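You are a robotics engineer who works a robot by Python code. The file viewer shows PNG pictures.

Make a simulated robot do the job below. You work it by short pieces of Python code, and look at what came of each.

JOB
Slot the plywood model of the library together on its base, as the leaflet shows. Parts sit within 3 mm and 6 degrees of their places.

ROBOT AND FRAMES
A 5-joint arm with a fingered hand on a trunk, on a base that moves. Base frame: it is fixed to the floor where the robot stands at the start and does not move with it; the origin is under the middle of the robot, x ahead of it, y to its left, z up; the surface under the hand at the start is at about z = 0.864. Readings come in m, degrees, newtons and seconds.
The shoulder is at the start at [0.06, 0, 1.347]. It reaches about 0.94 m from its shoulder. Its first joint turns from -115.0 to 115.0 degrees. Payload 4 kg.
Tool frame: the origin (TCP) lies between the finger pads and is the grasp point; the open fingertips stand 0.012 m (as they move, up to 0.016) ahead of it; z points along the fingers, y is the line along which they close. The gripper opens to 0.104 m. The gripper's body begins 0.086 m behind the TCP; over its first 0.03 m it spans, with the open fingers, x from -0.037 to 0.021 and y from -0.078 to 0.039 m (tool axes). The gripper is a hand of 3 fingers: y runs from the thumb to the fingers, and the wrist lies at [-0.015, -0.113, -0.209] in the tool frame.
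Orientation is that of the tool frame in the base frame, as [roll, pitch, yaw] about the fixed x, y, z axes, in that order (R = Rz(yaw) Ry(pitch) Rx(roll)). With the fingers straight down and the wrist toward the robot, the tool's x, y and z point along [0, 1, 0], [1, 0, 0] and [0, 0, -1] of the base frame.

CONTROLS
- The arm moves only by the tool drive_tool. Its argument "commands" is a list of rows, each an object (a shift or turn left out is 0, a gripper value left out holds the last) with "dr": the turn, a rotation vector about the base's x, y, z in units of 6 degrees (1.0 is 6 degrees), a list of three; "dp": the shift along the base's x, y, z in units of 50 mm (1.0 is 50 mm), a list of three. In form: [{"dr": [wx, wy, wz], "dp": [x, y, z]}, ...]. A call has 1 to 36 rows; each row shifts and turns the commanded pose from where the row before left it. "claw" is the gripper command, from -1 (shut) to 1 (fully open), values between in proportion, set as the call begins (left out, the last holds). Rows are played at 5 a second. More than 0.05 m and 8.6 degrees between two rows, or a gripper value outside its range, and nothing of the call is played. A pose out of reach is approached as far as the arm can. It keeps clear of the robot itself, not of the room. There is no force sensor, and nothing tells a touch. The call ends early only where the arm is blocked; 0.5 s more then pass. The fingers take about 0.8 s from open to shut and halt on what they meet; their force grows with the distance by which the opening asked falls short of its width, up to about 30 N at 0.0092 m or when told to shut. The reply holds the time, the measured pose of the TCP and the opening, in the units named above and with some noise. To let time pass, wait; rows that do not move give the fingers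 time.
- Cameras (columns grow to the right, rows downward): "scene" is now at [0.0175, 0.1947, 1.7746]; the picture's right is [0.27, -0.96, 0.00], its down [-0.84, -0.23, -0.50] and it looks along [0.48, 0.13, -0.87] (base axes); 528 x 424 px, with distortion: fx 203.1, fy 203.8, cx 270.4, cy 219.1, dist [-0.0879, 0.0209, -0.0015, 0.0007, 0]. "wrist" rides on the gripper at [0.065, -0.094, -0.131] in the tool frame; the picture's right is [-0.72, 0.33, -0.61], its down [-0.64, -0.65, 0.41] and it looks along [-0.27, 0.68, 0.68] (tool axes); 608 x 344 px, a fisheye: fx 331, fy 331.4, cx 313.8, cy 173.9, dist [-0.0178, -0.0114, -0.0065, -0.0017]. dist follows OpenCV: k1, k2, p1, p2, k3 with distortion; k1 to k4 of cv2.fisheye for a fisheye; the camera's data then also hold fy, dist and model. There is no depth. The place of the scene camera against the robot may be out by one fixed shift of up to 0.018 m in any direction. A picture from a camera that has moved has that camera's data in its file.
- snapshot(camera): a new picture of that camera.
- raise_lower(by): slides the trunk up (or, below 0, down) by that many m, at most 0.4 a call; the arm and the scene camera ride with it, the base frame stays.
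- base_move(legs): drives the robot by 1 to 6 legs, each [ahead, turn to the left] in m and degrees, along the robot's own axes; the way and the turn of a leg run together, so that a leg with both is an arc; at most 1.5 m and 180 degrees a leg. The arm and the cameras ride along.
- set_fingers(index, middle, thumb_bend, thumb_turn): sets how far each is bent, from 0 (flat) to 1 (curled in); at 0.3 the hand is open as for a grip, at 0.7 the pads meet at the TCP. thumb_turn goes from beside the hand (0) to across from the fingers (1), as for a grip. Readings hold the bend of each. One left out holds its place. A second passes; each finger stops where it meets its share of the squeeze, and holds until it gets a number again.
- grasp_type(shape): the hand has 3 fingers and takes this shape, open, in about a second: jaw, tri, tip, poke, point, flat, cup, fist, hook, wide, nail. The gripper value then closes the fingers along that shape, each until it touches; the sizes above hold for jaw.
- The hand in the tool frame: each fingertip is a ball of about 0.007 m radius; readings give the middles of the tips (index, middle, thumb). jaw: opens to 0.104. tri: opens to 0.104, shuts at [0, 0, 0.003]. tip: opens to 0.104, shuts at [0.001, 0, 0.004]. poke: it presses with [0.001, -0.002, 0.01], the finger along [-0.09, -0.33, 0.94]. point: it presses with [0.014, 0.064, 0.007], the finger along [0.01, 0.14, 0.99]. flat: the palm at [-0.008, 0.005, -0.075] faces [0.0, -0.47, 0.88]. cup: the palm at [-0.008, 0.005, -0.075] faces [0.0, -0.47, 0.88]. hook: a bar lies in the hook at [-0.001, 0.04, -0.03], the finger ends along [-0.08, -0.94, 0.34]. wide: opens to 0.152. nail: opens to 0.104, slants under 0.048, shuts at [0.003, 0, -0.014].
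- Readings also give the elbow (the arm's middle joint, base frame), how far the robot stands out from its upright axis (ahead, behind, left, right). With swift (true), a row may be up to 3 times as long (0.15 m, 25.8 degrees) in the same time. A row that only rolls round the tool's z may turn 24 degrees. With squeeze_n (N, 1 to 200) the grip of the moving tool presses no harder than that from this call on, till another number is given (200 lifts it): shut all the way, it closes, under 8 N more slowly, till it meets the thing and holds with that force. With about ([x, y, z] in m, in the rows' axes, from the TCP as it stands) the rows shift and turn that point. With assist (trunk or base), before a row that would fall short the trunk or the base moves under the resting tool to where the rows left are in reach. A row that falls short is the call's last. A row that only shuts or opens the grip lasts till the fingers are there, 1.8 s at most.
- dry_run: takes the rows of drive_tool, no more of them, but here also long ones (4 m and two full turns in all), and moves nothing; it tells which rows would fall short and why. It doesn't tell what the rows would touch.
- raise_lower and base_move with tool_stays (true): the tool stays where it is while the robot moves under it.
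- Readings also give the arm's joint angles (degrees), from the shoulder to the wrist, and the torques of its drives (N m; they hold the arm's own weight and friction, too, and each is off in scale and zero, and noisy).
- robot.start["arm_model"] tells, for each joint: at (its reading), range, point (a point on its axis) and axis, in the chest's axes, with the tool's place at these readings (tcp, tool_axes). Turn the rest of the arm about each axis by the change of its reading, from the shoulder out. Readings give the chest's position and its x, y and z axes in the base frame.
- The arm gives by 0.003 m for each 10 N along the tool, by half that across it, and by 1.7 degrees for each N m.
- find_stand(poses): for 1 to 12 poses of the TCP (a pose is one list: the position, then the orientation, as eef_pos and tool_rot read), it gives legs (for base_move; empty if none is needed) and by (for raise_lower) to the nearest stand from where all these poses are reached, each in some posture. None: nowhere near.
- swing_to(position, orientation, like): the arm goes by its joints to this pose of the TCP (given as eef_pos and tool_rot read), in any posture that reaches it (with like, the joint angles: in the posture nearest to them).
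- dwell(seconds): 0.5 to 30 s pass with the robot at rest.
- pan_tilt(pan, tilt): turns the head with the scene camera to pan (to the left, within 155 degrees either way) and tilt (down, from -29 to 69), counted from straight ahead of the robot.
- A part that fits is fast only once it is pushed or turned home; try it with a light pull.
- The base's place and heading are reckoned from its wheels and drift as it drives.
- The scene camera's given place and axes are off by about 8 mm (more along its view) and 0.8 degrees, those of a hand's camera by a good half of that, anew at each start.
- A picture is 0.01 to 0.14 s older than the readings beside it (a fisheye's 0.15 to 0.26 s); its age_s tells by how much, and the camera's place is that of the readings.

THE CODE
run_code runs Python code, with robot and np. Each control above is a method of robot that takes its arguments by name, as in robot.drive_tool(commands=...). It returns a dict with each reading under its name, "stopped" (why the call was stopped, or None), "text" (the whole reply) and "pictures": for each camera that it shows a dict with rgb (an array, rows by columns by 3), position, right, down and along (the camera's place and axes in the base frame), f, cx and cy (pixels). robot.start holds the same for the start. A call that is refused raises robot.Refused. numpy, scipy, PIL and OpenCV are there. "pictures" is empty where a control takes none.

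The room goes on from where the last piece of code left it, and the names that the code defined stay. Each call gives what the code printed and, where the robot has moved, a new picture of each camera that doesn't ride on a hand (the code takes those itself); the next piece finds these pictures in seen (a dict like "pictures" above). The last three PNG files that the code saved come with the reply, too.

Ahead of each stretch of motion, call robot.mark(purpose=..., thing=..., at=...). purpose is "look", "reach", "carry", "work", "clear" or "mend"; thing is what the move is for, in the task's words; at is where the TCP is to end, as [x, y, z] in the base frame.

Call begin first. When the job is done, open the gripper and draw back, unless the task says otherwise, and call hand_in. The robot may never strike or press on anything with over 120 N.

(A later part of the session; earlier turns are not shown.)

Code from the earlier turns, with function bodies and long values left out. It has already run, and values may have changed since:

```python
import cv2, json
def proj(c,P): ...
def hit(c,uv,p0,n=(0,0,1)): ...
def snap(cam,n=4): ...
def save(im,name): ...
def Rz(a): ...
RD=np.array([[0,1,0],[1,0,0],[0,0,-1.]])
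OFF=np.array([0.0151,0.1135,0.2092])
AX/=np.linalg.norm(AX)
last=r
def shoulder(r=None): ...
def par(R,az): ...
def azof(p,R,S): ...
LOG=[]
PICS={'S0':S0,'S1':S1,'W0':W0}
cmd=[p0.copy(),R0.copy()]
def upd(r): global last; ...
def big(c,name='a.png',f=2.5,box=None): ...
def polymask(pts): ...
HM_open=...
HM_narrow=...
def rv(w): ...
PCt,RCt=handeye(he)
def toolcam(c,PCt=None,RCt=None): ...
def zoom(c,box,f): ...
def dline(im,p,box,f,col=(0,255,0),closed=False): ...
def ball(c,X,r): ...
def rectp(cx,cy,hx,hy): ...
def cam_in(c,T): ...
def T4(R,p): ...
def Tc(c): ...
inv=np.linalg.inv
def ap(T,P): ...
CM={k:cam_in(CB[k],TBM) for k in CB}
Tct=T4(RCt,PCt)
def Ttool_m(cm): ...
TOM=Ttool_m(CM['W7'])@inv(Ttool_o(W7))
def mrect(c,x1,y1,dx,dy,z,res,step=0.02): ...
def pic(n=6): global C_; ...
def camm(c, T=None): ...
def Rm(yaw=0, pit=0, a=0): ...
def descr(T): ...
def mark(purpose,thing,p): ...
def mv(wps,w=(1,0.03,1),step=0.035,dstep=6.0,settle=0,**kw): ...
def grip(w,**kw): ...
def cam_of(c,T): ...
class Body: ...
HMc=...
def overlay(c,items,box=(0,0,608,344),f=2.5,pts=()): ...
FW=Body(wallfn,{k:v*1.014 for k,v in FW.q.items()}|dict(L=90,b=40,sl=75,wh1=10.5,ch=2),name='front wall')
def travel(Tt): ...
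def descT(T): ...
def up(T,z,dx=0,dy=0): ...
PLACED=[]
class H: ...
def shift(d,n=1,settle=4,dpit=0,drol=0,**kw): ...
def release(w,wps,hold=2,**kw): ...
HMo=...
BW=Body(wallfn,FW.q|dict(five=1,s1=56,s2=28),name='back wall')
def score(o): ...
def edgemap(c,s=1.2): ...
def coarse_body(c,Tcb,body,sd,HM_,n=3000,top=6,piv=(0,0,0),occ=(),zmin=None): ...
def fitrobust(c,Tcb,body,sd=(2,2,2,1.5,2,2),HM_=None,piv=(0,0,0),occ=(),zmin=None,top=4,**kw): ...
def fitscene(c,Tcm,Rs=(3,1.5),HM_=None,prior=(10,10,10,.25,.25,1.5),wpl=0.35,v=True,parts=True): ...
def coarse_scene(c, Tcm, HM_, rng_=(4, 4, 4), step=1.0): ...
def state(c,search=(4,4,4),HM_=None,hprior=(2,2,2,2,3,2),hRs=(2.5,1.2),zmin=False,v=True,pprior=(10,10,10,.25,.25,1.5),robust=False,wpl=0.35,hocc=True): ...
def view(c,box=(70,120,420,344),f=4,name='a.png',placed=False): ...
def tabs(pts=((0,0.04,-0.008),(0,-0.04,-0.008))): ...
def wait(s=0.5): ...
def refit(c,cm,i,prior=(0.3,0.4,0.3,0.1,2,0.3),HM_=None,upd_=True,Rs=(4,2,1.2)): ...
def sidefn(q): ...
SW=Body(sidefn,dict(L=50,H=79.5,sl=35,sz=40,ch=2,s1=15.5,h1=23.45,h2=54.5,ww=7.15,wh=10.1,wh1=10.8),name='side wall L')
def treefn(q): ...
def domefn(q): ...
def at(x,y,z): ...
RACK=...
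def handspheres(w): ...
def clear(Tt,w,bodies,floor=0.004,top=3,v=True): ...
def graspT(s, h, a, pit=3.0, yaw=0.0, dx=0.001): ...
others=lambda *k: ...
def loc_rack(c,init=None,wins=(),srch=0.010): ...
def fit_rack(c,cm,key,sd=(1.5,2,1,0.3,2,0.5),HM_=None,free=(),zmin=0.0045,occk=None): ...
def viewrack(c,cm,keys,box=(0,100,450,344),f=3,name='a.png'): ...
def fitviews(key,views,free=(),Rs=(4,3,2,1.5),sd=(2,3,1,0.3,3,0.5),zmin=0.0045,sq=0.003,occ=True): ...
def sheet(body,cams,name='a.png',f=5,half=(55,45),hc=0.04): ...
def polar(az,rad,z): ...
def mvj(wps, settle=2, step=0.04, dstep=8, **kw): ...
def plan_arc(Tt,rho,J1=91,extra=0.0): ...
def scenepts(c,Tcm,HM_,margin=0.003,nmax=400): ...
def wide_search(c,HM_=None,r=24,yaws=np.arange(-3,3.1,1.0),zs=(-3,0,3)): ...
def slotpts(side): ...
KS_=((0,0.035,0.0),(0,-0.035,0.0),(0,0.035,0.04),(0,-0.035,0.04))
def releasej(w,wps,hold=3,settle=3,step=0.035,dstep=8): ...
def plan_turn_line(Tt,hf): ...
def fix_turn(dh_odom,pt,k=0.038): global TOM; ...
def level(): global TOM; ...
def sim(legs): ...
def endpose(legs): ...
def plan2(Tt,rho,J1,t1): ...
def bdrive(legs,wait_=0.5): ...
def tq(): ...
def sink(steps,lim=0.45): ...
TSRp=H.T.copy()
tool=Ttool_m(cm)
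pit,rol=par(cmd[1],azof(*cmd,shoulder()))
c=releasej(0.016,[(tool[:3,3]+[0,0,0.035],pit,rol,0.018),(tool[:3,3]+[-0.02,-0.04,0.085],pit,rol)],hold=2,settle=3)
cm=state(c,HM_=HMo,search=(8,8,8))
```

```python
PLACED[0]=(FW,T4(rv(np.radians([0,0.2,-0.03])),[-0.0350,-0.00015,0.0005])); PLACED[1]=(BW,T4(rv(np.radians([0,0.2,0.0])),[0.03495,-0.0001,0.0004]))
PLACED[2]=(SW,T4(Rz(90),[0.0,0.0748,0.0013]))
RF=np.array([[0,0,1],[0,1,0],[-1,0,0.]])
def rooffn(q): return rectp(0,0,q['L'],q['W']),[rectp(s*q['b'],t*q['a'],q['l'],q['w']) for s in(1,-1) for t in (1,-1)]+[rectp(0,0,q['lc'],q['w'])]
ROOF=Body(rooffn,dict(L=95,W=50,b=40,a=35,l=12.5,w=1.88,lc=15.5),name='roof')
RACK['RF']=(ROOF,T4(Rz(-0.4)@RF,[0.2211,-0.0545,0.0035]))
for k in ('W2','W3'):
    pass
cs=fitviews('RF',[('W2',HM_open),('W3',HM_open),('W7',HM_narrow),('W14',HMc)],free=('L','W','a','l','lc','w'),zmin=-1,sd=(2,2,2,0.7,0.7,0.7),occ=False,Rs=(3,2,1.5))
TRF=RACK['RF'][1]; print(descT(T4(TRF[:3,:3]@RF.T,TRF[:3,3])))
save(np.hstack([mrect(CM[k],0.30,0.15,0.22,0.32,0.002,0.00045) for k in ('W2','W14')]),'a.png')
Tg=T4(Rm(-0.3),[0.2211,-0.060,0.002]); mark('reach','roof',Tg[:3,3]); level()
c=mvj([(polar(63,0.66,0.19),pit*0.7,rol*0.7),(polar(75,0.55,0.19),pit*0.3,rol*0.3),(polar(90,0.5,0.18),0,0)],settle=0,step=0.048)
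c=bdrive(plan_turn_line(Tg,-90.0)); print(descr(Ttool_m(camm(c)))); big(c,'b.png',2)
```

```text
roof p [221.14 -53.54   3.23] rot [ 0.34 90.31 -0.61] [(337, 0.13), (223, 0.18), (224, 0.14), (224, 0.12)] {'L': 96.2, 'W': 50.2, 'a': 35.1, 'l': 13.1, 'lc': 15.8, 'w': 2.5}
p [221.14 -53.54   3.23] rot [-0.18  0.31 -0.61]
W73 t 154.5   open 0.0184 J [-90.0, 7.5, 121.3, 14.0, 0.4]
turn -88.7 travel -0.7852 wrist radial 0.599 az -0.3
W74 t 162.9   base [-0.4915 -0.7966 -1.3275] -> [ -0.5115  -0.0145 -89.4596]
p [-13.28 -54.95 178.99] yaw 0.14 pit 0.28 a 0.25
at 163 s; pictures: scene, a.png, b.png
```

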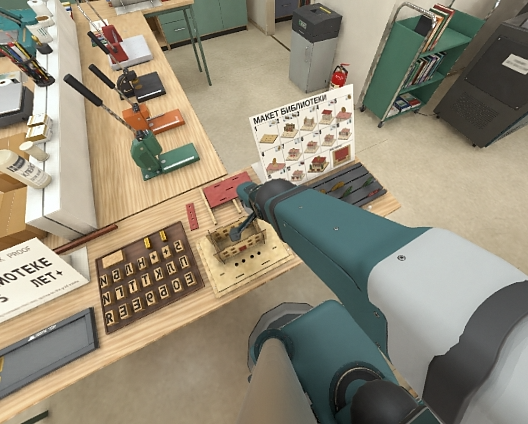

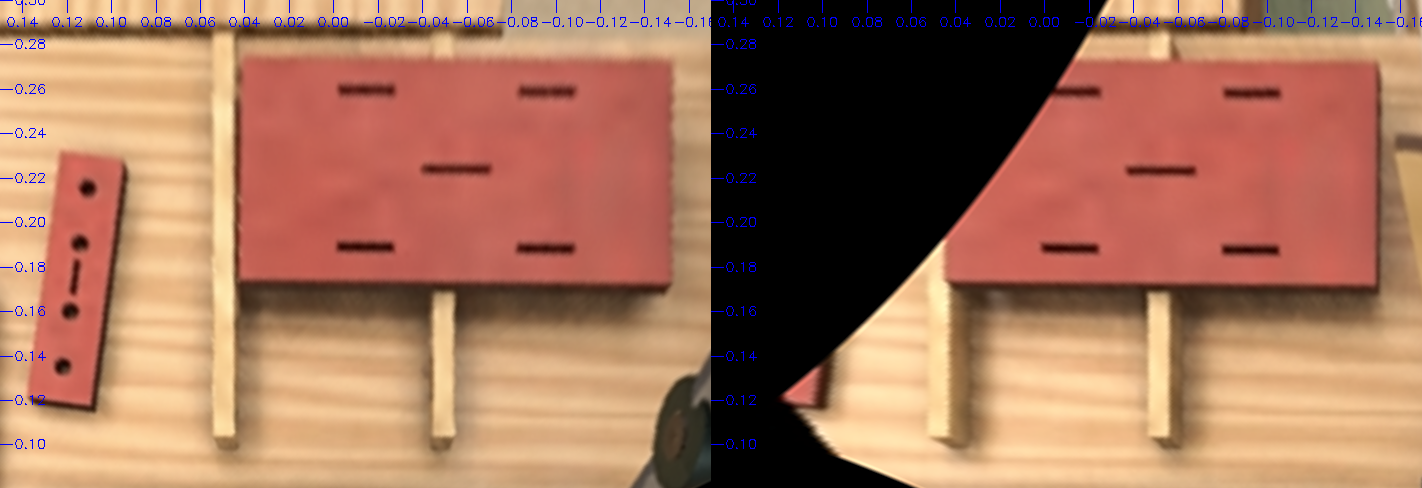

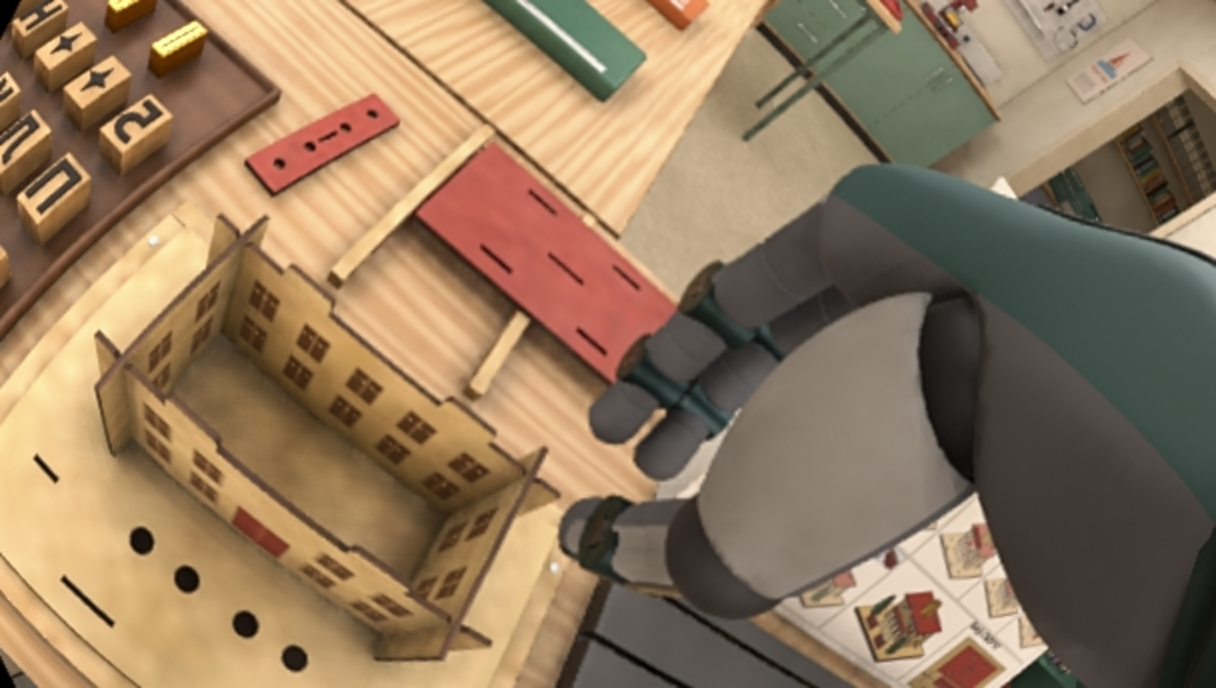

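```python
wide_search(c,HM_=HMo,r=21,yaws=np.arange(-2,2.1,1.0),zs=(-4,0,4)); cm=state(c,HM_=HMo)
for i in range(4): refit(c,cm,i,prior=(0.5,0.5,0.7,1,1,0.5),upd_=False)
def fit_flat(c,cm,key,HM_,sd=(2,2,2,1,1,1),free=(),occ=()):
    body,T=RACK[key]; Tb,o,cov=fitrobust(c,inv(T)@Tc(cm),body,sd=sd,HM_=HM_,free=free,occ=occ); T=Tc(cm)@inv(Tb); print('  ',body.name,descT(T4(T[:3,:3]@RF.T,T[:3,3]))); H.ro=o; RACK[key]=(body,T); return T
TRF=fit_flat(c,cm,'RF',HMo); level()
Tg=T4(Rm(-0.5),[0.2211,-0.069,0.002]); travel(Tg)
r=upd(robot.grasp_type(shape='wide')); print(r['opening'],r['fingertips'])
c=mv([([0.10,-0.062,0.16],Tg[:3,:3]),([0.19,-0.069,0.10],Tg[:3,:3]),([0.2211,-0.069,0.045],Tg[:3,:3])],settle=4,step=0.04,claw=0.60); print(last['opening'],last['fingertips']); big(c)
```

```text
wide 300 983 1.0 [-7.5  6.   0. ]
  base [ -0.5115  -0.0145 -89.4596] -> [ -0.5054  -0.0176 -90.0617]
  scene plate:191/0.11 front wall:439/0.13 back wall:448/0.21 side wall L:225/0.17 side wall R:203/0.68 e [-0.02 -0.07 -0.06 -0.15  0.03 -0.04] sd [0.05 0.07 0.14 0.1  0.05 0.04]
  tool p [ -7.36 -62.98 177.68] yaw -0.42 pit 0.61 a 1.03  vis-read [-0.  -0.4 -0.1]
   front wall p [-34.81   0.23   0.33] rot [0.81 0.06 0.16] n 437 mad 0.12
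   back wall p [35.22  0.32  0.42] rot [0.61 0.07 0.08] n 444 mad 0.08
   side wall L p [ 0.09 75.14  1.83] rot [ 0.51 -0.03 90.17] n 230 mad 0.11
   side wall R p [  0.23 -73.64   0.97] rot [ 1.09 -0.65 89.97] n 223 mad 0.17
  fit roof n 229 mad 0.13 e [ 0.51  0.07  0.55 -0.07 -0.08  0.06] sd [1.31 0.22 1.4  0.22 0.25 0.22] 
   roof p [221.62 -51.37   3.03] rot [ 1.11 -0.12  0.05]
travel 0.0001 wrist radial 0.613 azimuth -0.50
0.147 [[0.0055, 0.0801, -0.0121], [-0.0114, 0.0802, -0.0112], [-0.0018, -0.0823, -0.0129]]
W75 t 167.1   | rd-cmd [ 0.03 -1.87 -2.44] [-0.09 -0.16 -0.1 ] res [-0.  0. -0.] open 0.1203 tq [-0.11, -21.0, -7.02, -0.76, 0.03]
0.1203 [[0.0072, 0.0672, -0.0036], [-0.0112, 0.0677, -0.0007], [-0.0002, -0.0675, -0.0035]]
at 167 s; pictures: scene, a.png
```

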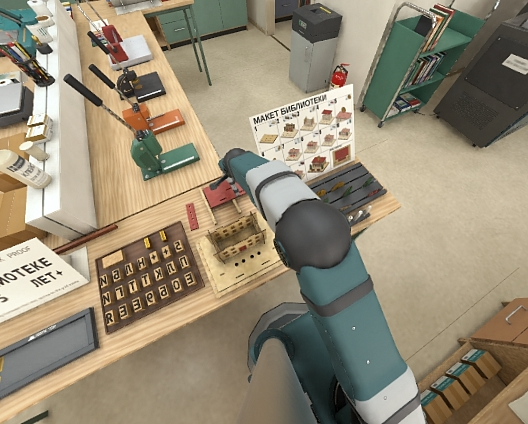

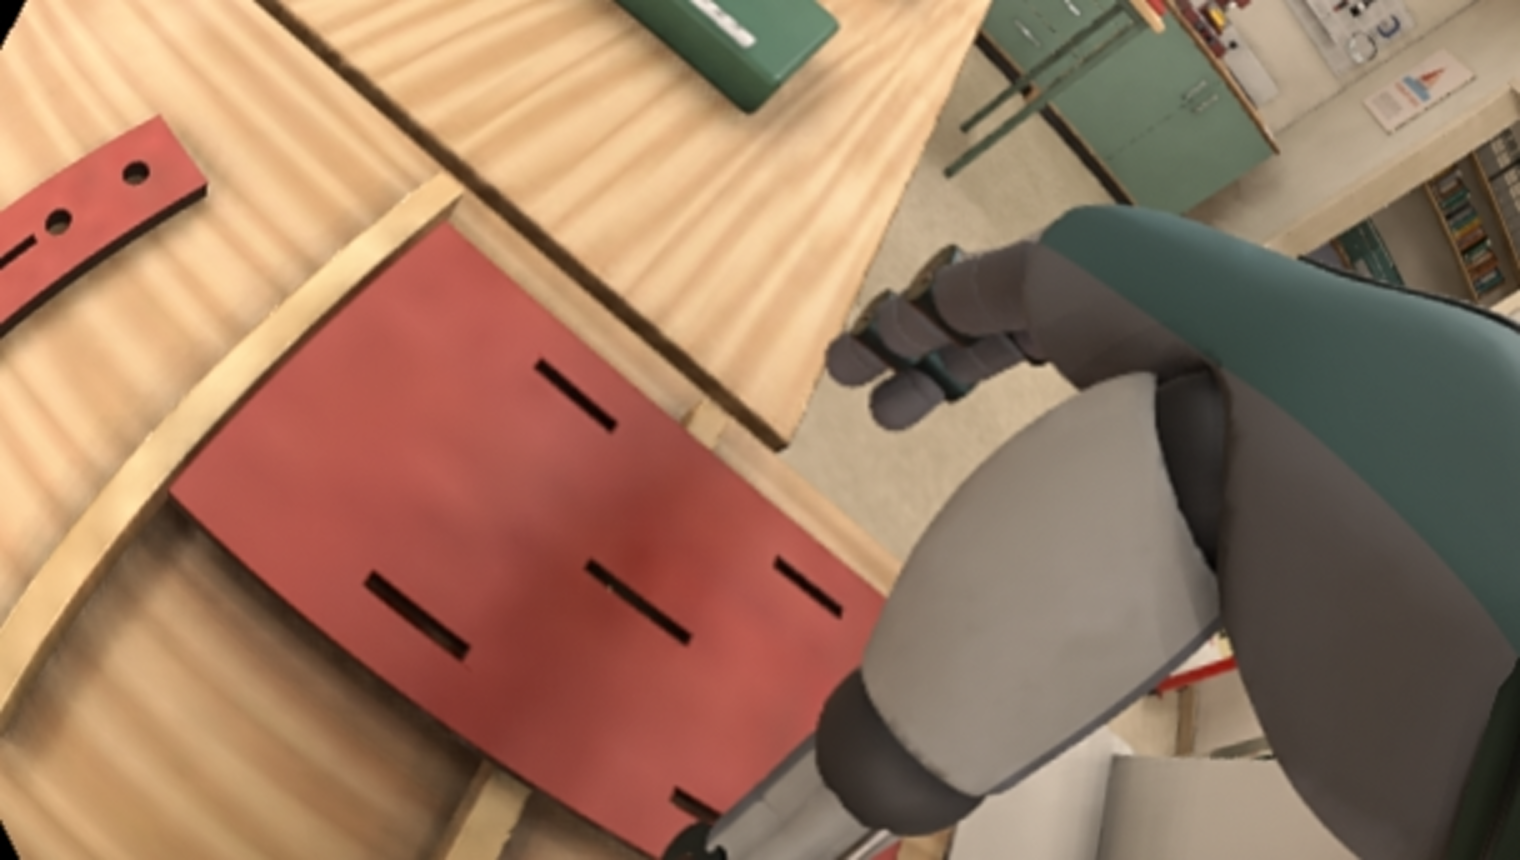

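```python
HMw=polymask([(655,860),(675,825),(805,730),(820,680),(855,650),(880,590),(920,510),(985,450),(880,440),(815,380),(820,330),(940,235),(1060,190),(1200,200),(1520,300),(1520,860),(1300,860),(1200,660),(950,860)])
level(); cm=camm(c); RACK['RF']=(ROOF,T4(Rz(-0.5)@RF,[0.2211,-0.0535,0.0032]))
TRF=fit_flat(c,cm,'RF',HMw,sd=(3,4,4,1,0.5,0.5),free=('L','W','a','l','lc','w')); 
Gt=inv(T4(TRF[:3,:3]@RF.T,TRF[:3,3]))@Ttool_m(cm); print('tool in roof',descr(Gt))
cr=cam_in(cm,inv(T4(TRF[:3,:3]@RF.T,TRF[:3,3])))
save(np.hstack([mrect(cr,0.08,0.12,0.18,0.18,-0.0015,0.00025,0.01),overlay(c,[(ROOF,inv(TRF)@Tc(cm),(0,255,0))],(40,100,280,340),3)[:720]]),'a.png')
```

```text
fit roof n 489 mad 0.15 e [-0.77  0.11 -0.47 -0.02 -0.12  0.  ] sd [0.39 0.09 0.22 0.05 0.16 0.08] {'L': 95.83, 'W': 49.9, 'a': 34.88, 'l': 12.9, 'lc': 15.59, 'w': 2.24}
   roof p [221.15 -59.63   2.33] rot [-0.2  -0.29 -0.74]
tool in roof p [  0.33 -11.38  40.19] yaw 0.14 pit -0.13 a 0.12
at 167 s; pictures: a.png
```

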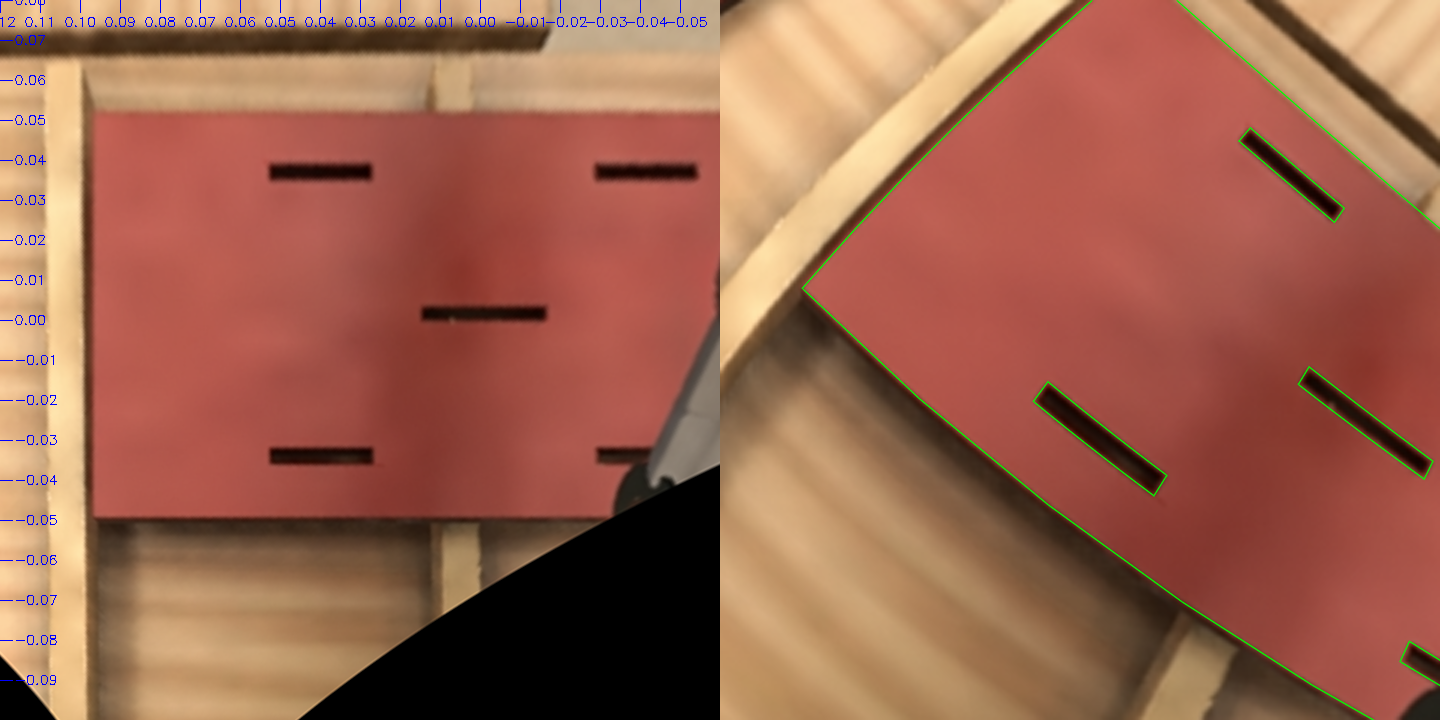

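```python
TR0=T4(TRF[:3,:3]@RF.T,TRF[:3,3]); Tg=TR0@T4(Rm(0,0,0),[0,-0.016,0.0015])
c=mv([(Tg[:3,3]+[0,0,0.015],Tg[:3,:3]),(Tg[:3,3],Tg[:3,:3],0.008)],w=(1,1,0.3),step=0.02,settle=4)
cm=camm(c); TRF=fit_flat(c,cm,'RF',HMw,sd=(3,3,3,1,0.5,0.5)); TR0=T4(TRF[:3,:3]@RF.T,TRF[:3,3]); Gt=inv(TR0)@Ttool_m(cm); print('tool in roof',descr(Gt)); print((ap(Gt,np.array(last['fingertips']))*1e3).round(1)); big(c,'a.png',2)
```

```text
W76 t 168.7   | rd-cmd [0.71 0.06 1.63] [-0.11  0.2   0.12] res [-0.  0. -0.] open 0.1203 tq [-0.32, -22.04, -6.61, -0.81, 0.06]
  fit roof n 539 mad 0.11 e [-0.01 -0.   -0.   -0.    0.    0.  ] sd [0.07 0.03 0.04 0.03 0.05 0.04] 
   roof p [220.55 -58.08   3.72] rot [-0.16  0.05 -0.56]
tool in roof p [  1.27 -17.47   1.75] yaw -0.06 pit 0.14 a -0.16
[[ 68.5 -10.3   5.5]
 [ 69.  -28.7   2.6]
 [-66.2 -17.6   5.1]]
at 169 s; pictures: scene, a.png
```

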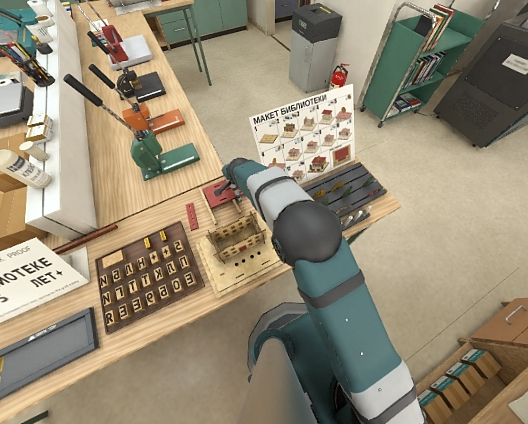

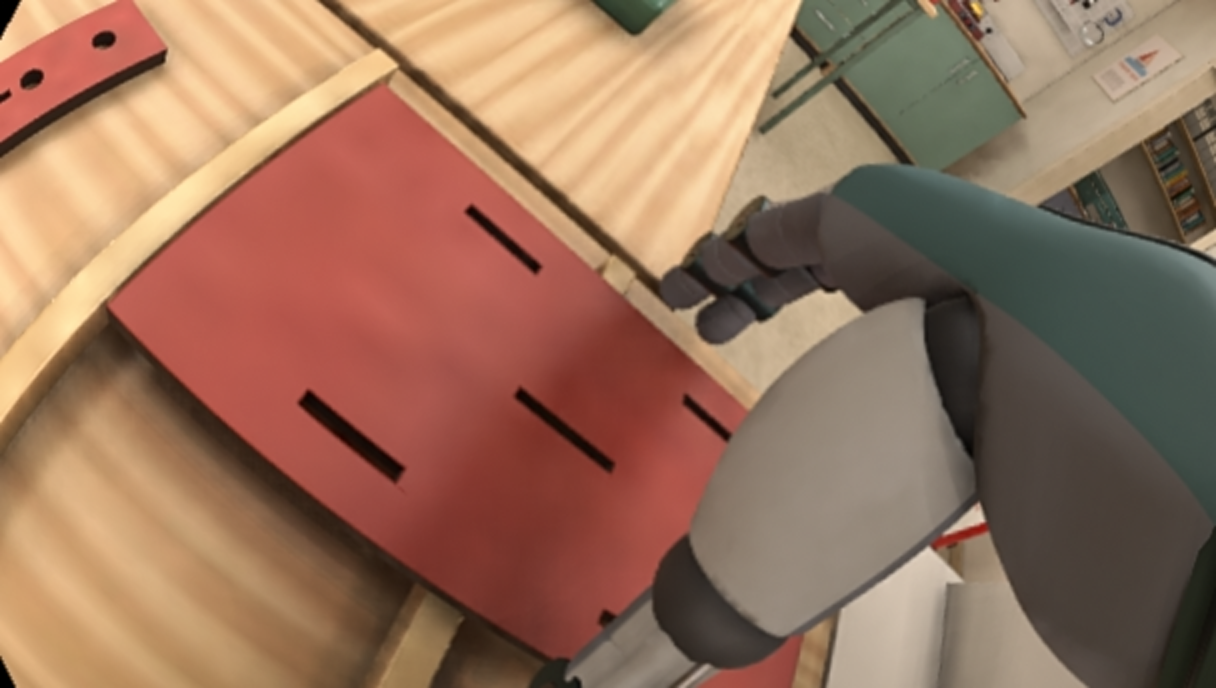

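```python
c=shift([-0.8,0.5,-2.2],settle=2)
c=grip(None,n=4,squeeze_n=15)
H.body=ROOF; ROOF.piv=(0,-0.017,0); H.Tcb=fitrobust(c,inv(TRF)@Tc(camm(c)),ROOF,sd=(3,3,3,2,2,2),HM_=HMw)[0]; H.Ttp=Tct@inv(H.Tcb)
def ingrip(): G=T4(RF,[0,0,0])@inv(H.Ttp); print('tool in flat part',descr(G),(ap(G,np.array(last['fingertips']))*1e3).round(1).tolist()); return G
G=ingrip(); big(c,'a.png',2)
```

```text
W77 t 169.4   shift [-0.8  0.5 -2.2] dJ [-0.1  0.1  0.3 -0.4  0. ] tq [-0.34, -21.57, -6.63, -0.78, 0.06]
W78 t 171.6  open 0.0938 [[0.0065, 0.0547, 0.0034], [-0.0113, 0.0534, 0.0046], [0.0, -0.0558, 0.0034]] [0.33, 0.34, 0.34, 0.98] tq [-0.6, -20.62, -5.64, -0.53, 0.03]
  fit roof n 514 mad 0.15 e [-0. -0. -0. -0.  0.  0.] sd [0.08 0.04 0.05 0.03 0.06 0.05] 
tool in flat part p [  2.06 -16.96   1.49] yaw 0.87 pit 0.27 a -3.94 [[56.7, -9.9, -2.1], [55.6, -27.7, -2.1], [-53.7, -18.0, -2.2]]
at 172 s; pictures: scene, a.png
```

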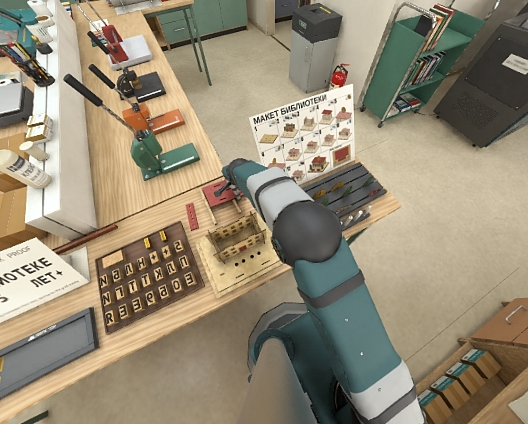

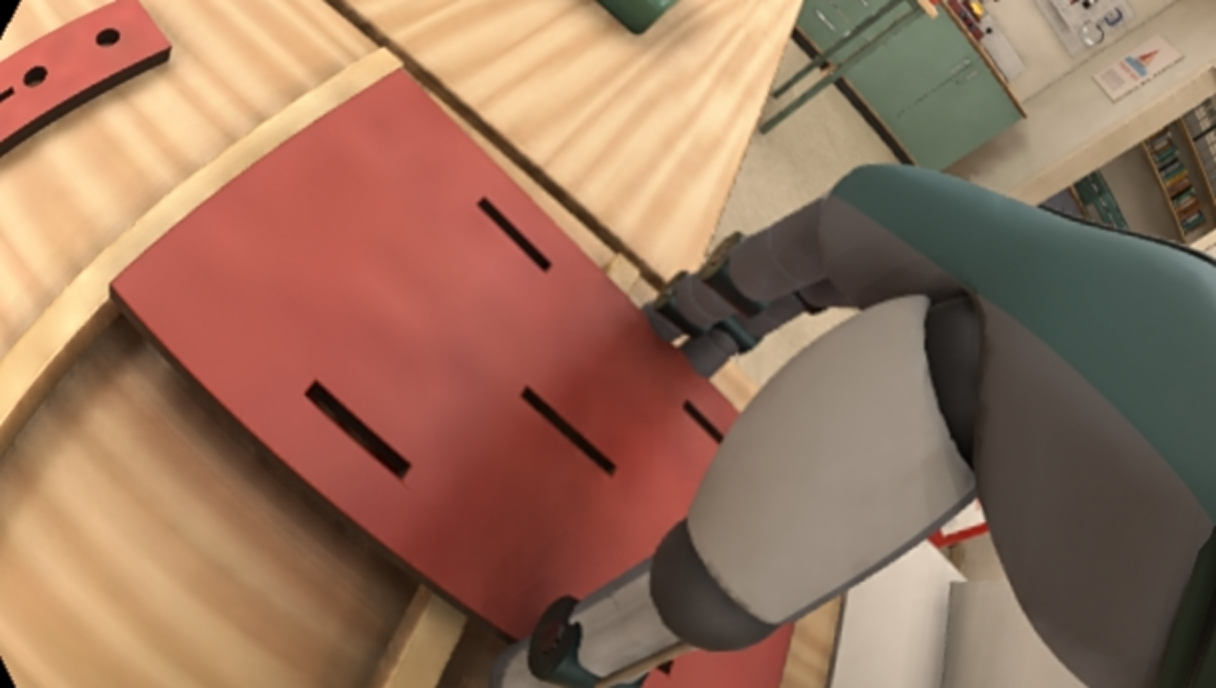

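```python
GRF=T4(RF,[0.0002,-0.0001,0.0815]); H.goal=GRF; tool=Ttool_m(camm(c)); mark('carry','roof',(GRF@inv(H.Ttp))[:3,3]); level()
c=mvj([(tool[:3,3]+[0,0,0.016],0,0,0.008),(tool[:3,3]+[0,0,0.06],0,0,0.022),(tool[:3,3]+[-0.03,0,0.13],0,0,0.035)],settle=3)
H.Tcb=fitrobust(c,H.Tcb,ROOF,sd=(2,2,2,2,2,4),HM_=HMw,piv=ROOF.piv)[0]; H.Ttp=Tct@inv(H.Tcb); G=ingrip(); print(last['opening']); travel(GRF@inv(H.Ttp))
save(overlay(c,[(ROOF,H.Tcb,(0,255,0))],(0,0,450,344),2.5),'a.png')
```

```text
W79 t 174.1   open 0.065 J [-88.9, 41.1, 77.3, 24.7, -0.2]
  fit roof n 176 mad 0.34 e [ 0.1  -0.04 -0.03 -0.04  0.15  0.13] sd [0.24 0.1  0.11 0.09 0.16 0.22] 
tool in flat part p [ -0.92 -20.07  -3.33] yaw 2.45 pit 0.49 a -8.26 [[37.7, -12.7, -7.9], [30.7, -30.0, -5.6], [-43.4, -22.8, -8.1]]
0.065
travel -0.1239 wrist radial 0.393 azimuth -8.22
at 176 s; pictures: scene, a.png
```

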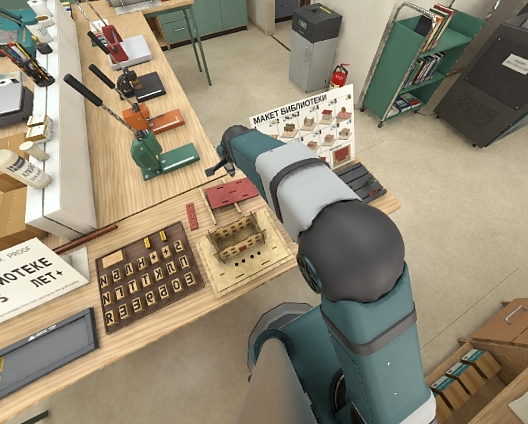

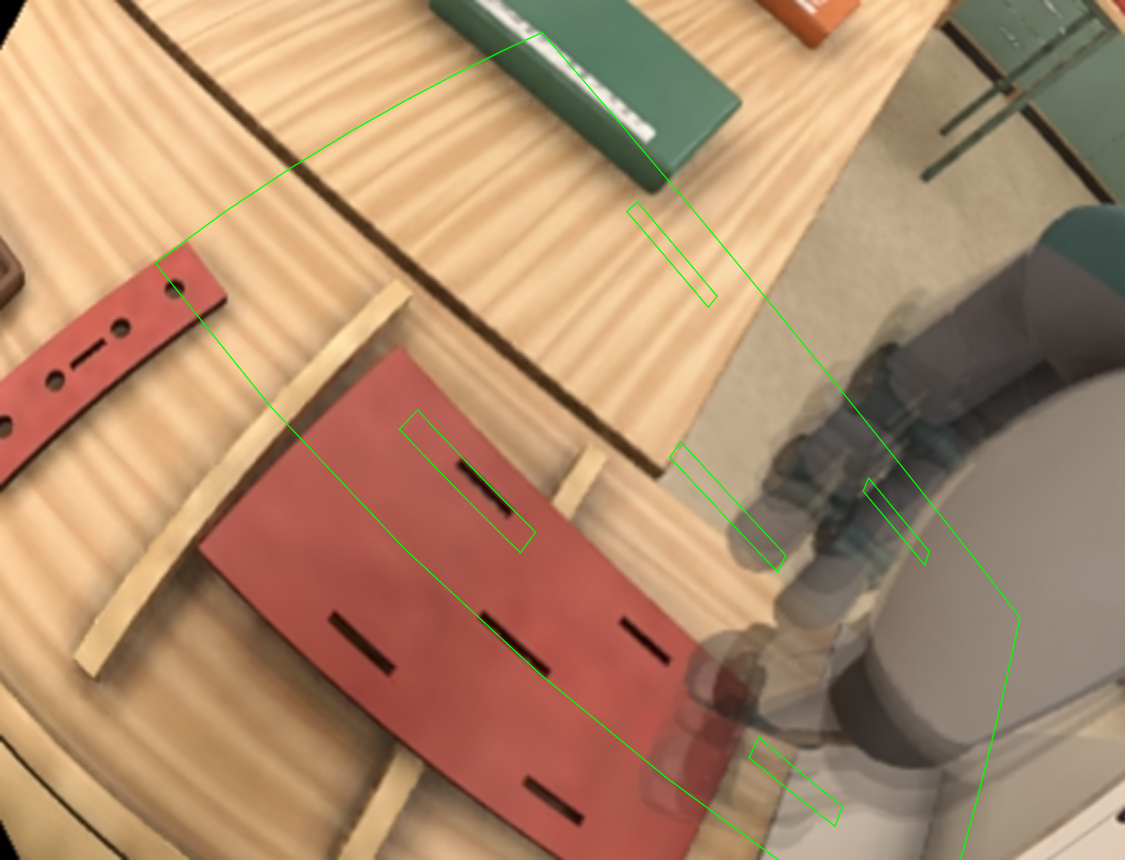

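```python
H.body=None; c=pic(); print(last['opening'],last['fingertips'],last['bend'])
cm=camm(c); RACK['RF']=(ROOF,T4(Rz(-3)@rv(np.radians([5,0,0]))@RF,[0.203,-0.06,0.001]))
TRF=fit_flat(c,cm,'RF',HMo,sd=(5,8,8,4,2,4))
save(overlay(c,[(ROOF,inv(TRF)@Tc(cm),(0,255,0))],(0,0,450,344),2.5),'a.png')
S=snap('scene',6); save(cv2.resize(S['rgb'][140:290,170:330],None,fx=6,fy=6,interpolation=cv2.INTER_CUBIC),'b.png')
```

```text
0.065 [[0.0063, 0.0389, 0.004], [-0.0108, 0.0311, 0.0041], [-0.0003, -0.0426, 0.0045]] [0.45, 0.53, 0.42, 0.99]
  fit roof n 401 mad 0.14 e [-0. -0. -0. -0.  0.  0.] sd [0.2  0.05 0.08 0.06 0.14 0.12] 
   roof p [200.37 -62.4    2.11] rot [ 6.42 -0.06 -3.75]
at 176 s; pictures: a.png, b.png
```

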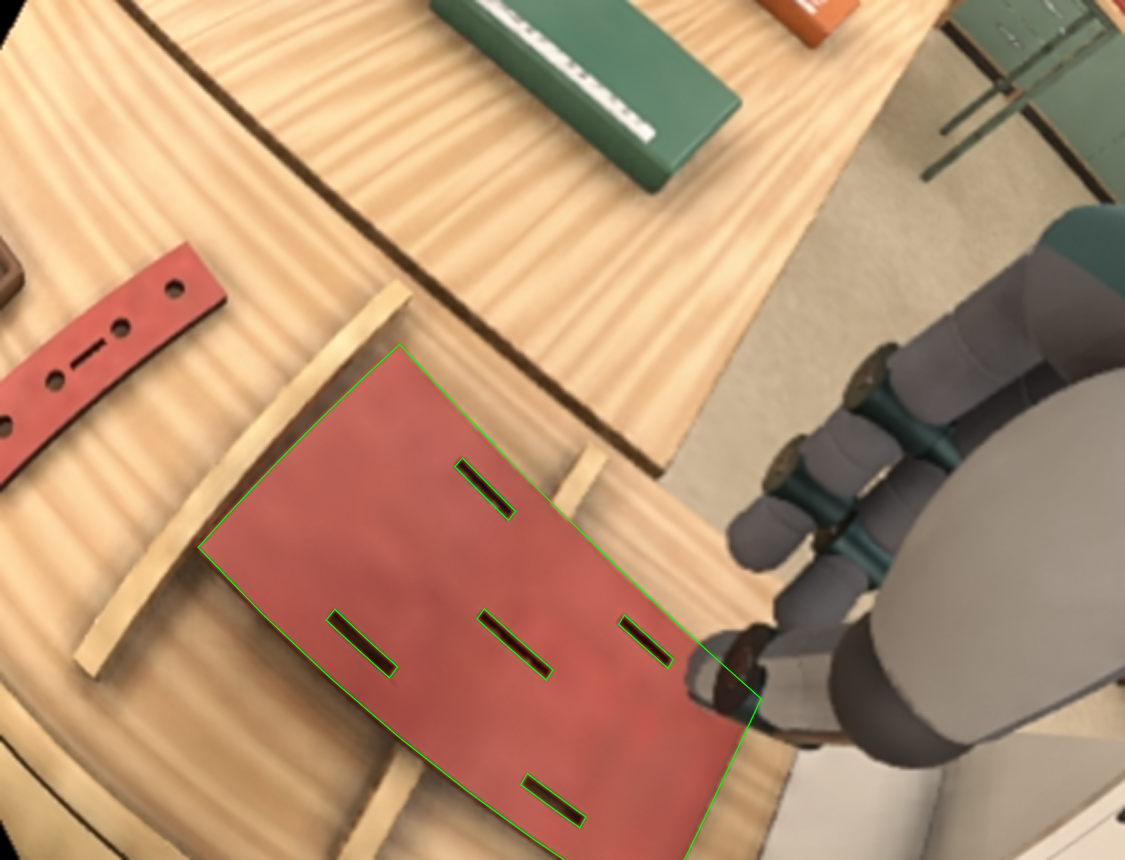

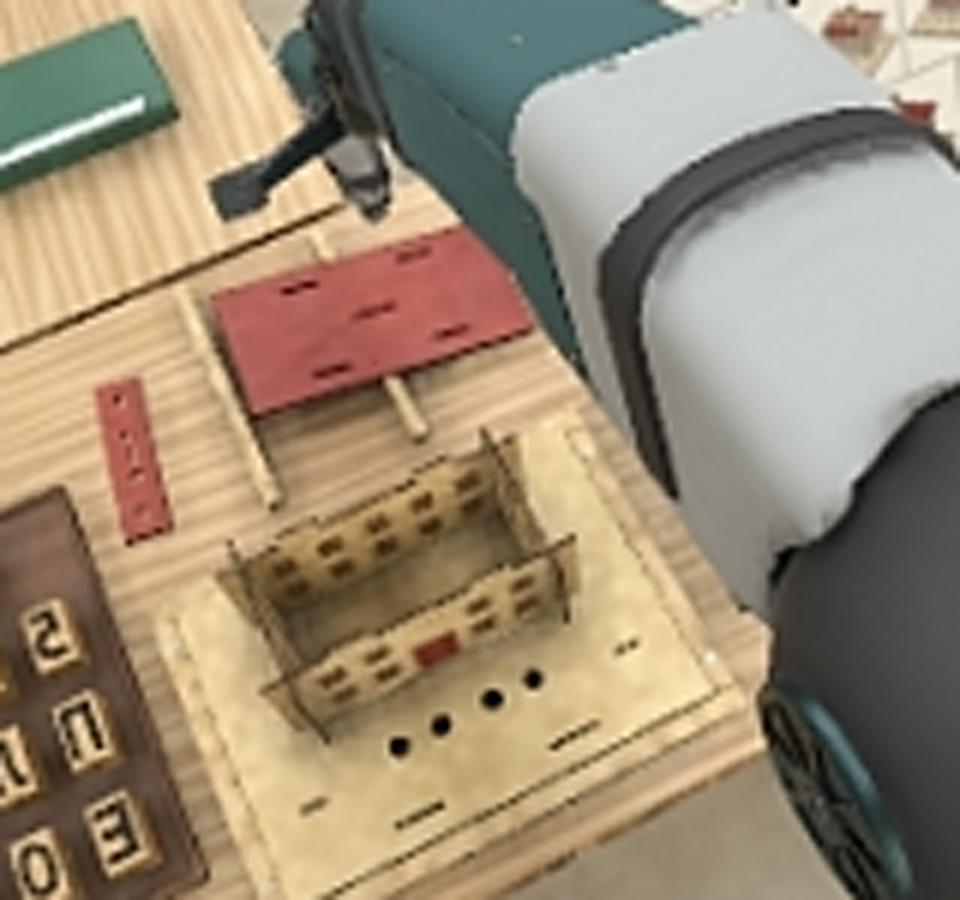

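```python
c78=PICS['W78']; ct=toolcam(c78,PCt,RCt); print(c78['r']['fingertips'])
im1=zoom(c78,(305,105,405,200),7); im2=zoom(c78,(230,249,330,344),7)
for im,box in ((im1,(305,105)),(im2,(230,249))):
    for t in c78['r']['fingertips']: dline(im,ball(ct,np.array(t),0.007),np.array(box),7)
save(np.hstack([im1,im2]),'a.png')
for n,p,x in [('index DIP',(334,152),0.0135),('index PIP',(362,127),0.015),('thumb IP',(276.5,319),0.008)]: print(n,(hit(ct,p,[x,0,0],[1,0,0])[0]*1000).round(1))
```

```text
[[0.0065, 0.0547, 0.0034], [-0.0113, 0.0534, 0.0046], [0.0, -0.0558, 0.0034]]
index DIP [ 13.5  41.  -15. ]
index PIP [ 15.   43.8 -37. ]
thumb IP [  8.  -53.5 -18.2]
at 176 s; pictures: a.png
```

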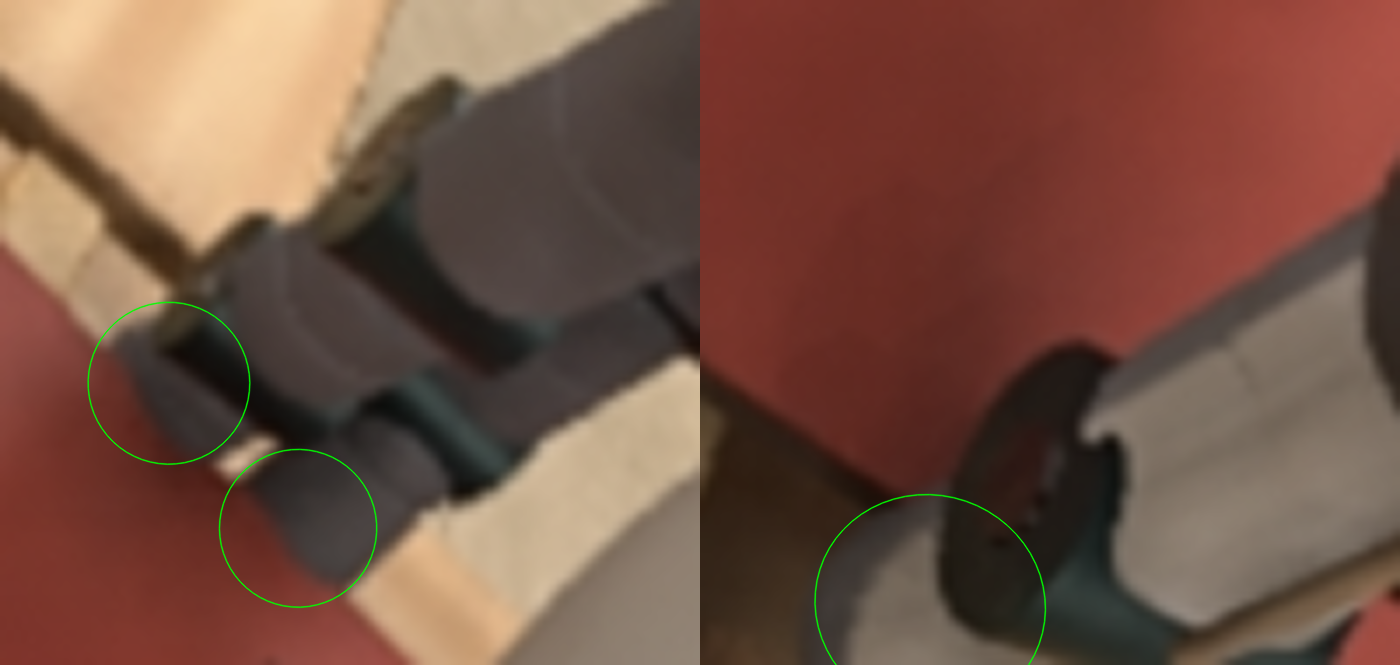

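```python
import inspect
print(AX,OFF,RD)
c=pic(); print(c['name']); big(c,'a.png',2)
```

```text
[0.     0.6018 0.7986] [0.0151 0.1135 0.2092] [[ 0.  1.  0.]
 [ 1.  0.  0.]
 [ 0.  0. -1.]]
W81
at 176 s; pictures: a.png
```

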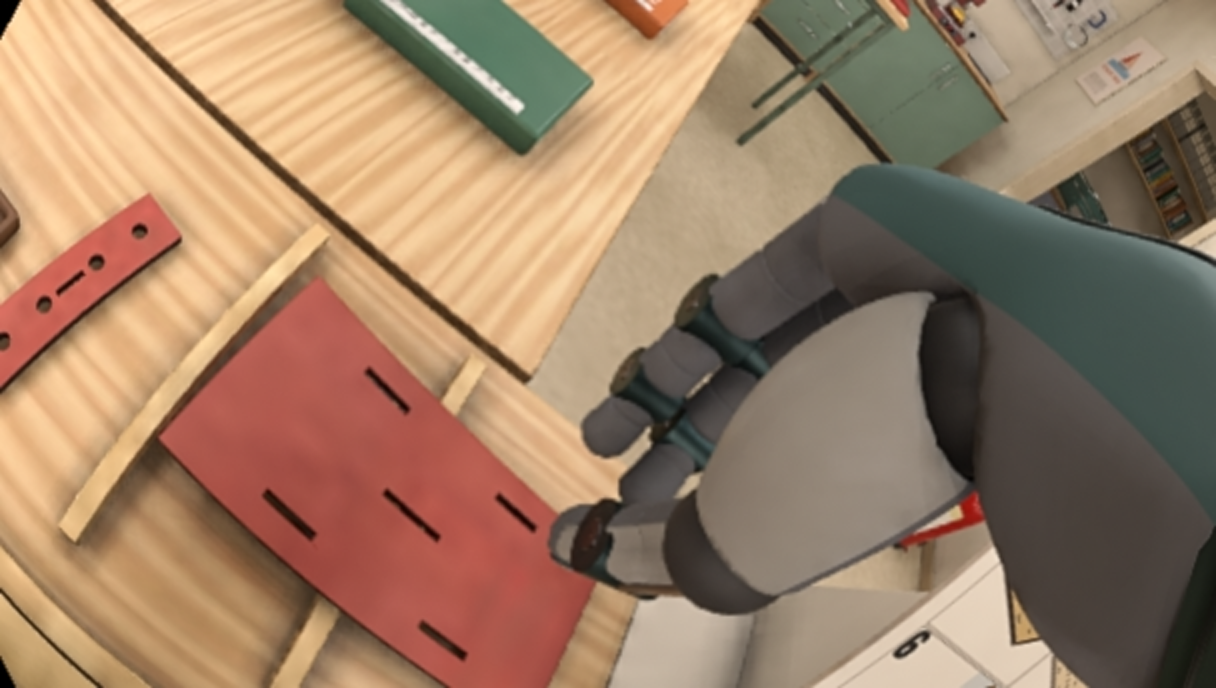

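```python
print(list(PICS.keys())[-14:])
print(PICS['W78'].keys())
for L in LOG[-12:]:
    print(L['time'],L.get('shape'),L['opening'],L['bend'],L['fingertips'],L['eef_pos'])
def trect(c,x0,yr=(-0.10,0.11),zr=(-0.11,0.03),res=0.00035):
    cb=cam_of(c,Tct)
    ys=np.arange(yr[0],yr[1],res); zs=np.arange(zr[0],zr[1],res); Y,Z=np.meshgrid(ys,zs)
    P=np.c_[np.full(Y.size,x0),Y.ravel(),Z.ravel()]; uv=proj(cb,P).reshape(Y.shape+(2,)).astype(np.float32)
    im=cv2.remap(np.ascontiguousarray(c['rgb']).astype(np.uint8),uv[...,0],uv[...,1],cv2.INTER_CUBIC)
    for y in np.arange(-0.1,0.111,0.01):
        u=int((y-yr[0])/res); cv2.line(im,(u,0),(u,6),(255,255,0),1)
        if round(y*100)%5==0: cv2.line(im,(u,0),(u,im.shape[0]),(255,255,0),1)
    for z in (-0.1,-0.05,0):
        v=int((z-zr[0])/res); cv2.line(im,(0,v),(im.shape[1],v),(255,255,0),1)
    return im
ims=[trect(PICS[k],0.008) for k in ('W76','W77','W78','W81')]
save(np.vstack([np.hstack(ims[:2]),np.hstack(ims[2:])]),'a.png')
```

```text
['W68', 'W69', 'W70', 'W71', 'W72', 'W73', 'W74', 'W75', 'W76', 'W77', 'W78', 'W79', 'W80', 'W81']
dict_keys(['position', 'right', 'down', 'along', 'f', 'cx', 'cy', 'fy', 'dist', 'model', 'age_s', 'rgb', 'r', 'name', 'co', 'co_id'])
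147.9 jaw 0.0 [0.71, 0.71, 0.69, 1.0] [[0.0061, 0.0045, 0.0023], [-0.0111, 0.0056, 0.0037], [0.0003, -0.007, 0.0027]] [0.3579, 0.2701, 0.9434]
148.5 jaw 0.0 [0.71, 0.71, 0.69, 1.0] [[0.0061, 0.0045, 0.0023], [-0.0111, 0.0056, 0.0037], [0.0003, -0.007, 0.0027]] [0.3579, 0.2701, 0.9434]
151.0 jaw 0.0184 [0.64, 0.64, 0.62, 1.0] [[0.0059, 0.0148, 0.0043], [-0.0109, 0.0151, 0.0032], [0.0005, -0.0158, 0.002]] [0.3704, 0.2295, 1.0256]
154.5 jaw 0.0184 [0.64, 0.64, 0.62, 1.0] [[0.0059, 0.0148, 0.0043], [-0.0109, 0.0151, 0.0032], [0.0005, -0.0158, 0.002]] [0.1749, -0.1928, 1.0513]
162.4 jaw 0.0184 [0.64, 0.64, 0.62, 1.0] [[0.0059, 0.0148, 0.0043], [-0.0109, 0.0151, 0.0032], [0.0005, -0.0158, 0.002]] [0.3828, 0.2762, 1.053]
162.9 jaw 0.0184 [0.64, 0.64, 0.62, 1.0] [[0.0059, 0.0148, 0.0043], [-0.0109, 0.0151, 0.0032], [0.0005, -0.0158, 0.002]] [0.3827, 0.276, 1.0515]
163.8 wide 0.147 [0.16, 0.18, 0.0, 1.0] [[0.0055, 0.0801, -0.0121], [-0.0114, 0.0802, -0.0112], [-0.0018, -0.0823, -0.0129]] [0.3828, 0.276, 1.0515]
167.1 wide 0.1203 [0.26, 0.25, 0.04, 0.98] [[0.0072, 0.0672, -0.0036], [-0.0112, 0.0677, -0.0007], [-0.0002, -0.0675, -0.0035]] [0.5661, 0.4121, 0.9171]
168.7 wide 0.1203 [0.26, 0.25, 0.04, 0.98] [[0.0072, 0.0672, -0.0036], [-0.0112, 0.0677, -0.0007], [-0.0002, -0.0675, -0.0035]] [0.5685, 0.4089, 0.8787]
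169.4 wide 0.1203 [0.26, 0.25, 0.04, 0.98] [[0.0072, 0.0672, -0.0036], [-0.0112, 0.0677, -0.0007], [-0.0002, -0.0675, -0.0035]] [0.5675, 0.4092, 0.8784]
171.6 wide 0.0938 [0.33, 0.34, 0.34, 0.98] [[0.0065, 0.0547, 0.0034], [-0.0113, 0.0534, 0.0046], [0.0, -0.0558, 0.0034]] [0.5676, 0.4094, 0.8789]
174.1 wide 0.065 [0.45, 0.53, 0.42, 0.99] [[0.0063, 0.0389, 0.004], [-0.0108, 0.0311, 0.0041], [-0.0003, -0.0426, 0.0045]] [0.5462, 0.3901, 1.0083]
at 176 s; pictures: a.png
```

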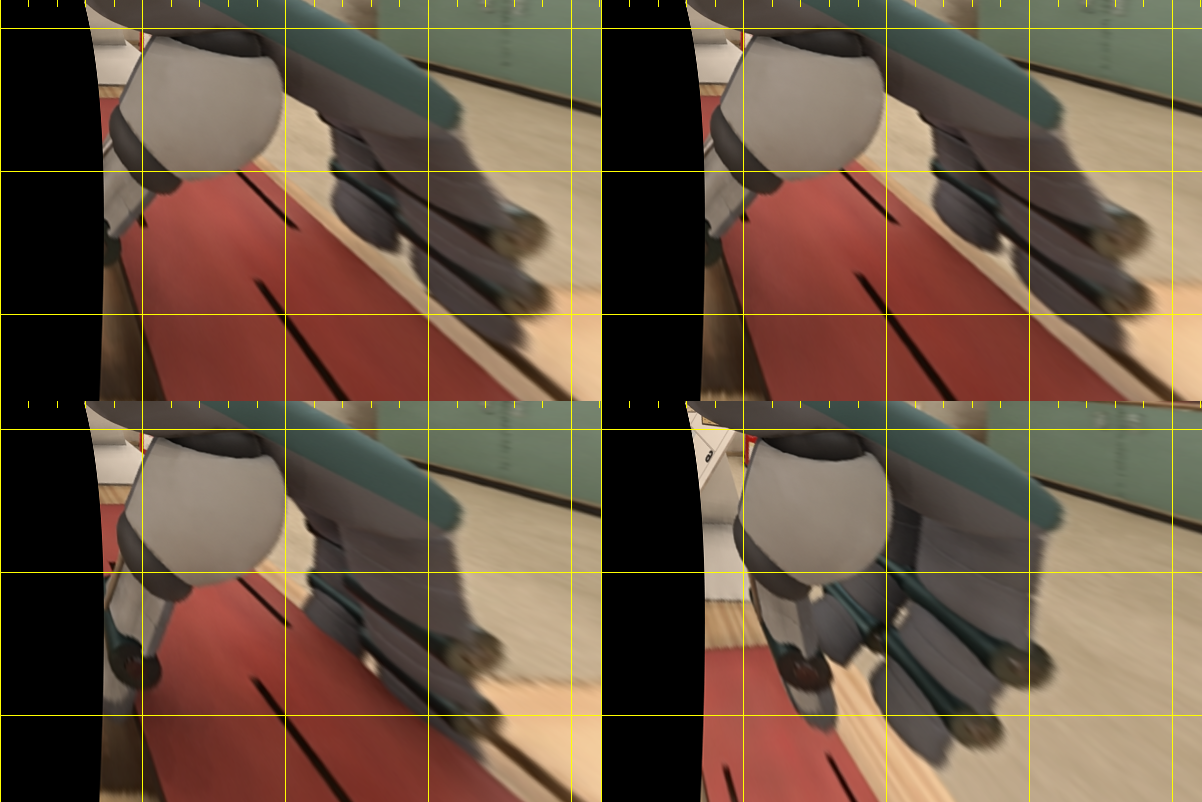

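```python
ims=[cv2.resize(np.ascontiguousarray(PICS[k]['rgb']).astype(np.uint8),None,fx=1.25,fy=1.25,interpolation=cv2.INTER_CUBIC) for k in ('W74','W75','W76','W78','W79','W81')]
save(np.vstack([np.hstack(ims[:2]),np.hstack(ims[2:4]),np.hstack(ims[4:])]),'a.png')
for k in ('W74','W75','W76','W77','W78','W79','W80'):
    if k in CM: print(k,descr(Ttool_m(CM[k])))
    print(k,PICS[k]['r']['time'],PICS[k]['r']['opening'])
```

```text
W74 p [ -7.36 -62.98 177.68] yaw -0.42 pit 0.61 a 1.03
W74 162.9 0.0184
W75 167.1 0.1203
W76 168.7 0.1203
W77 169.4 0.1203
W78 171.6 0.0938
W79 174.1 0.065
W80 174.1 0.065
at 176 s; pictures: a.png
```

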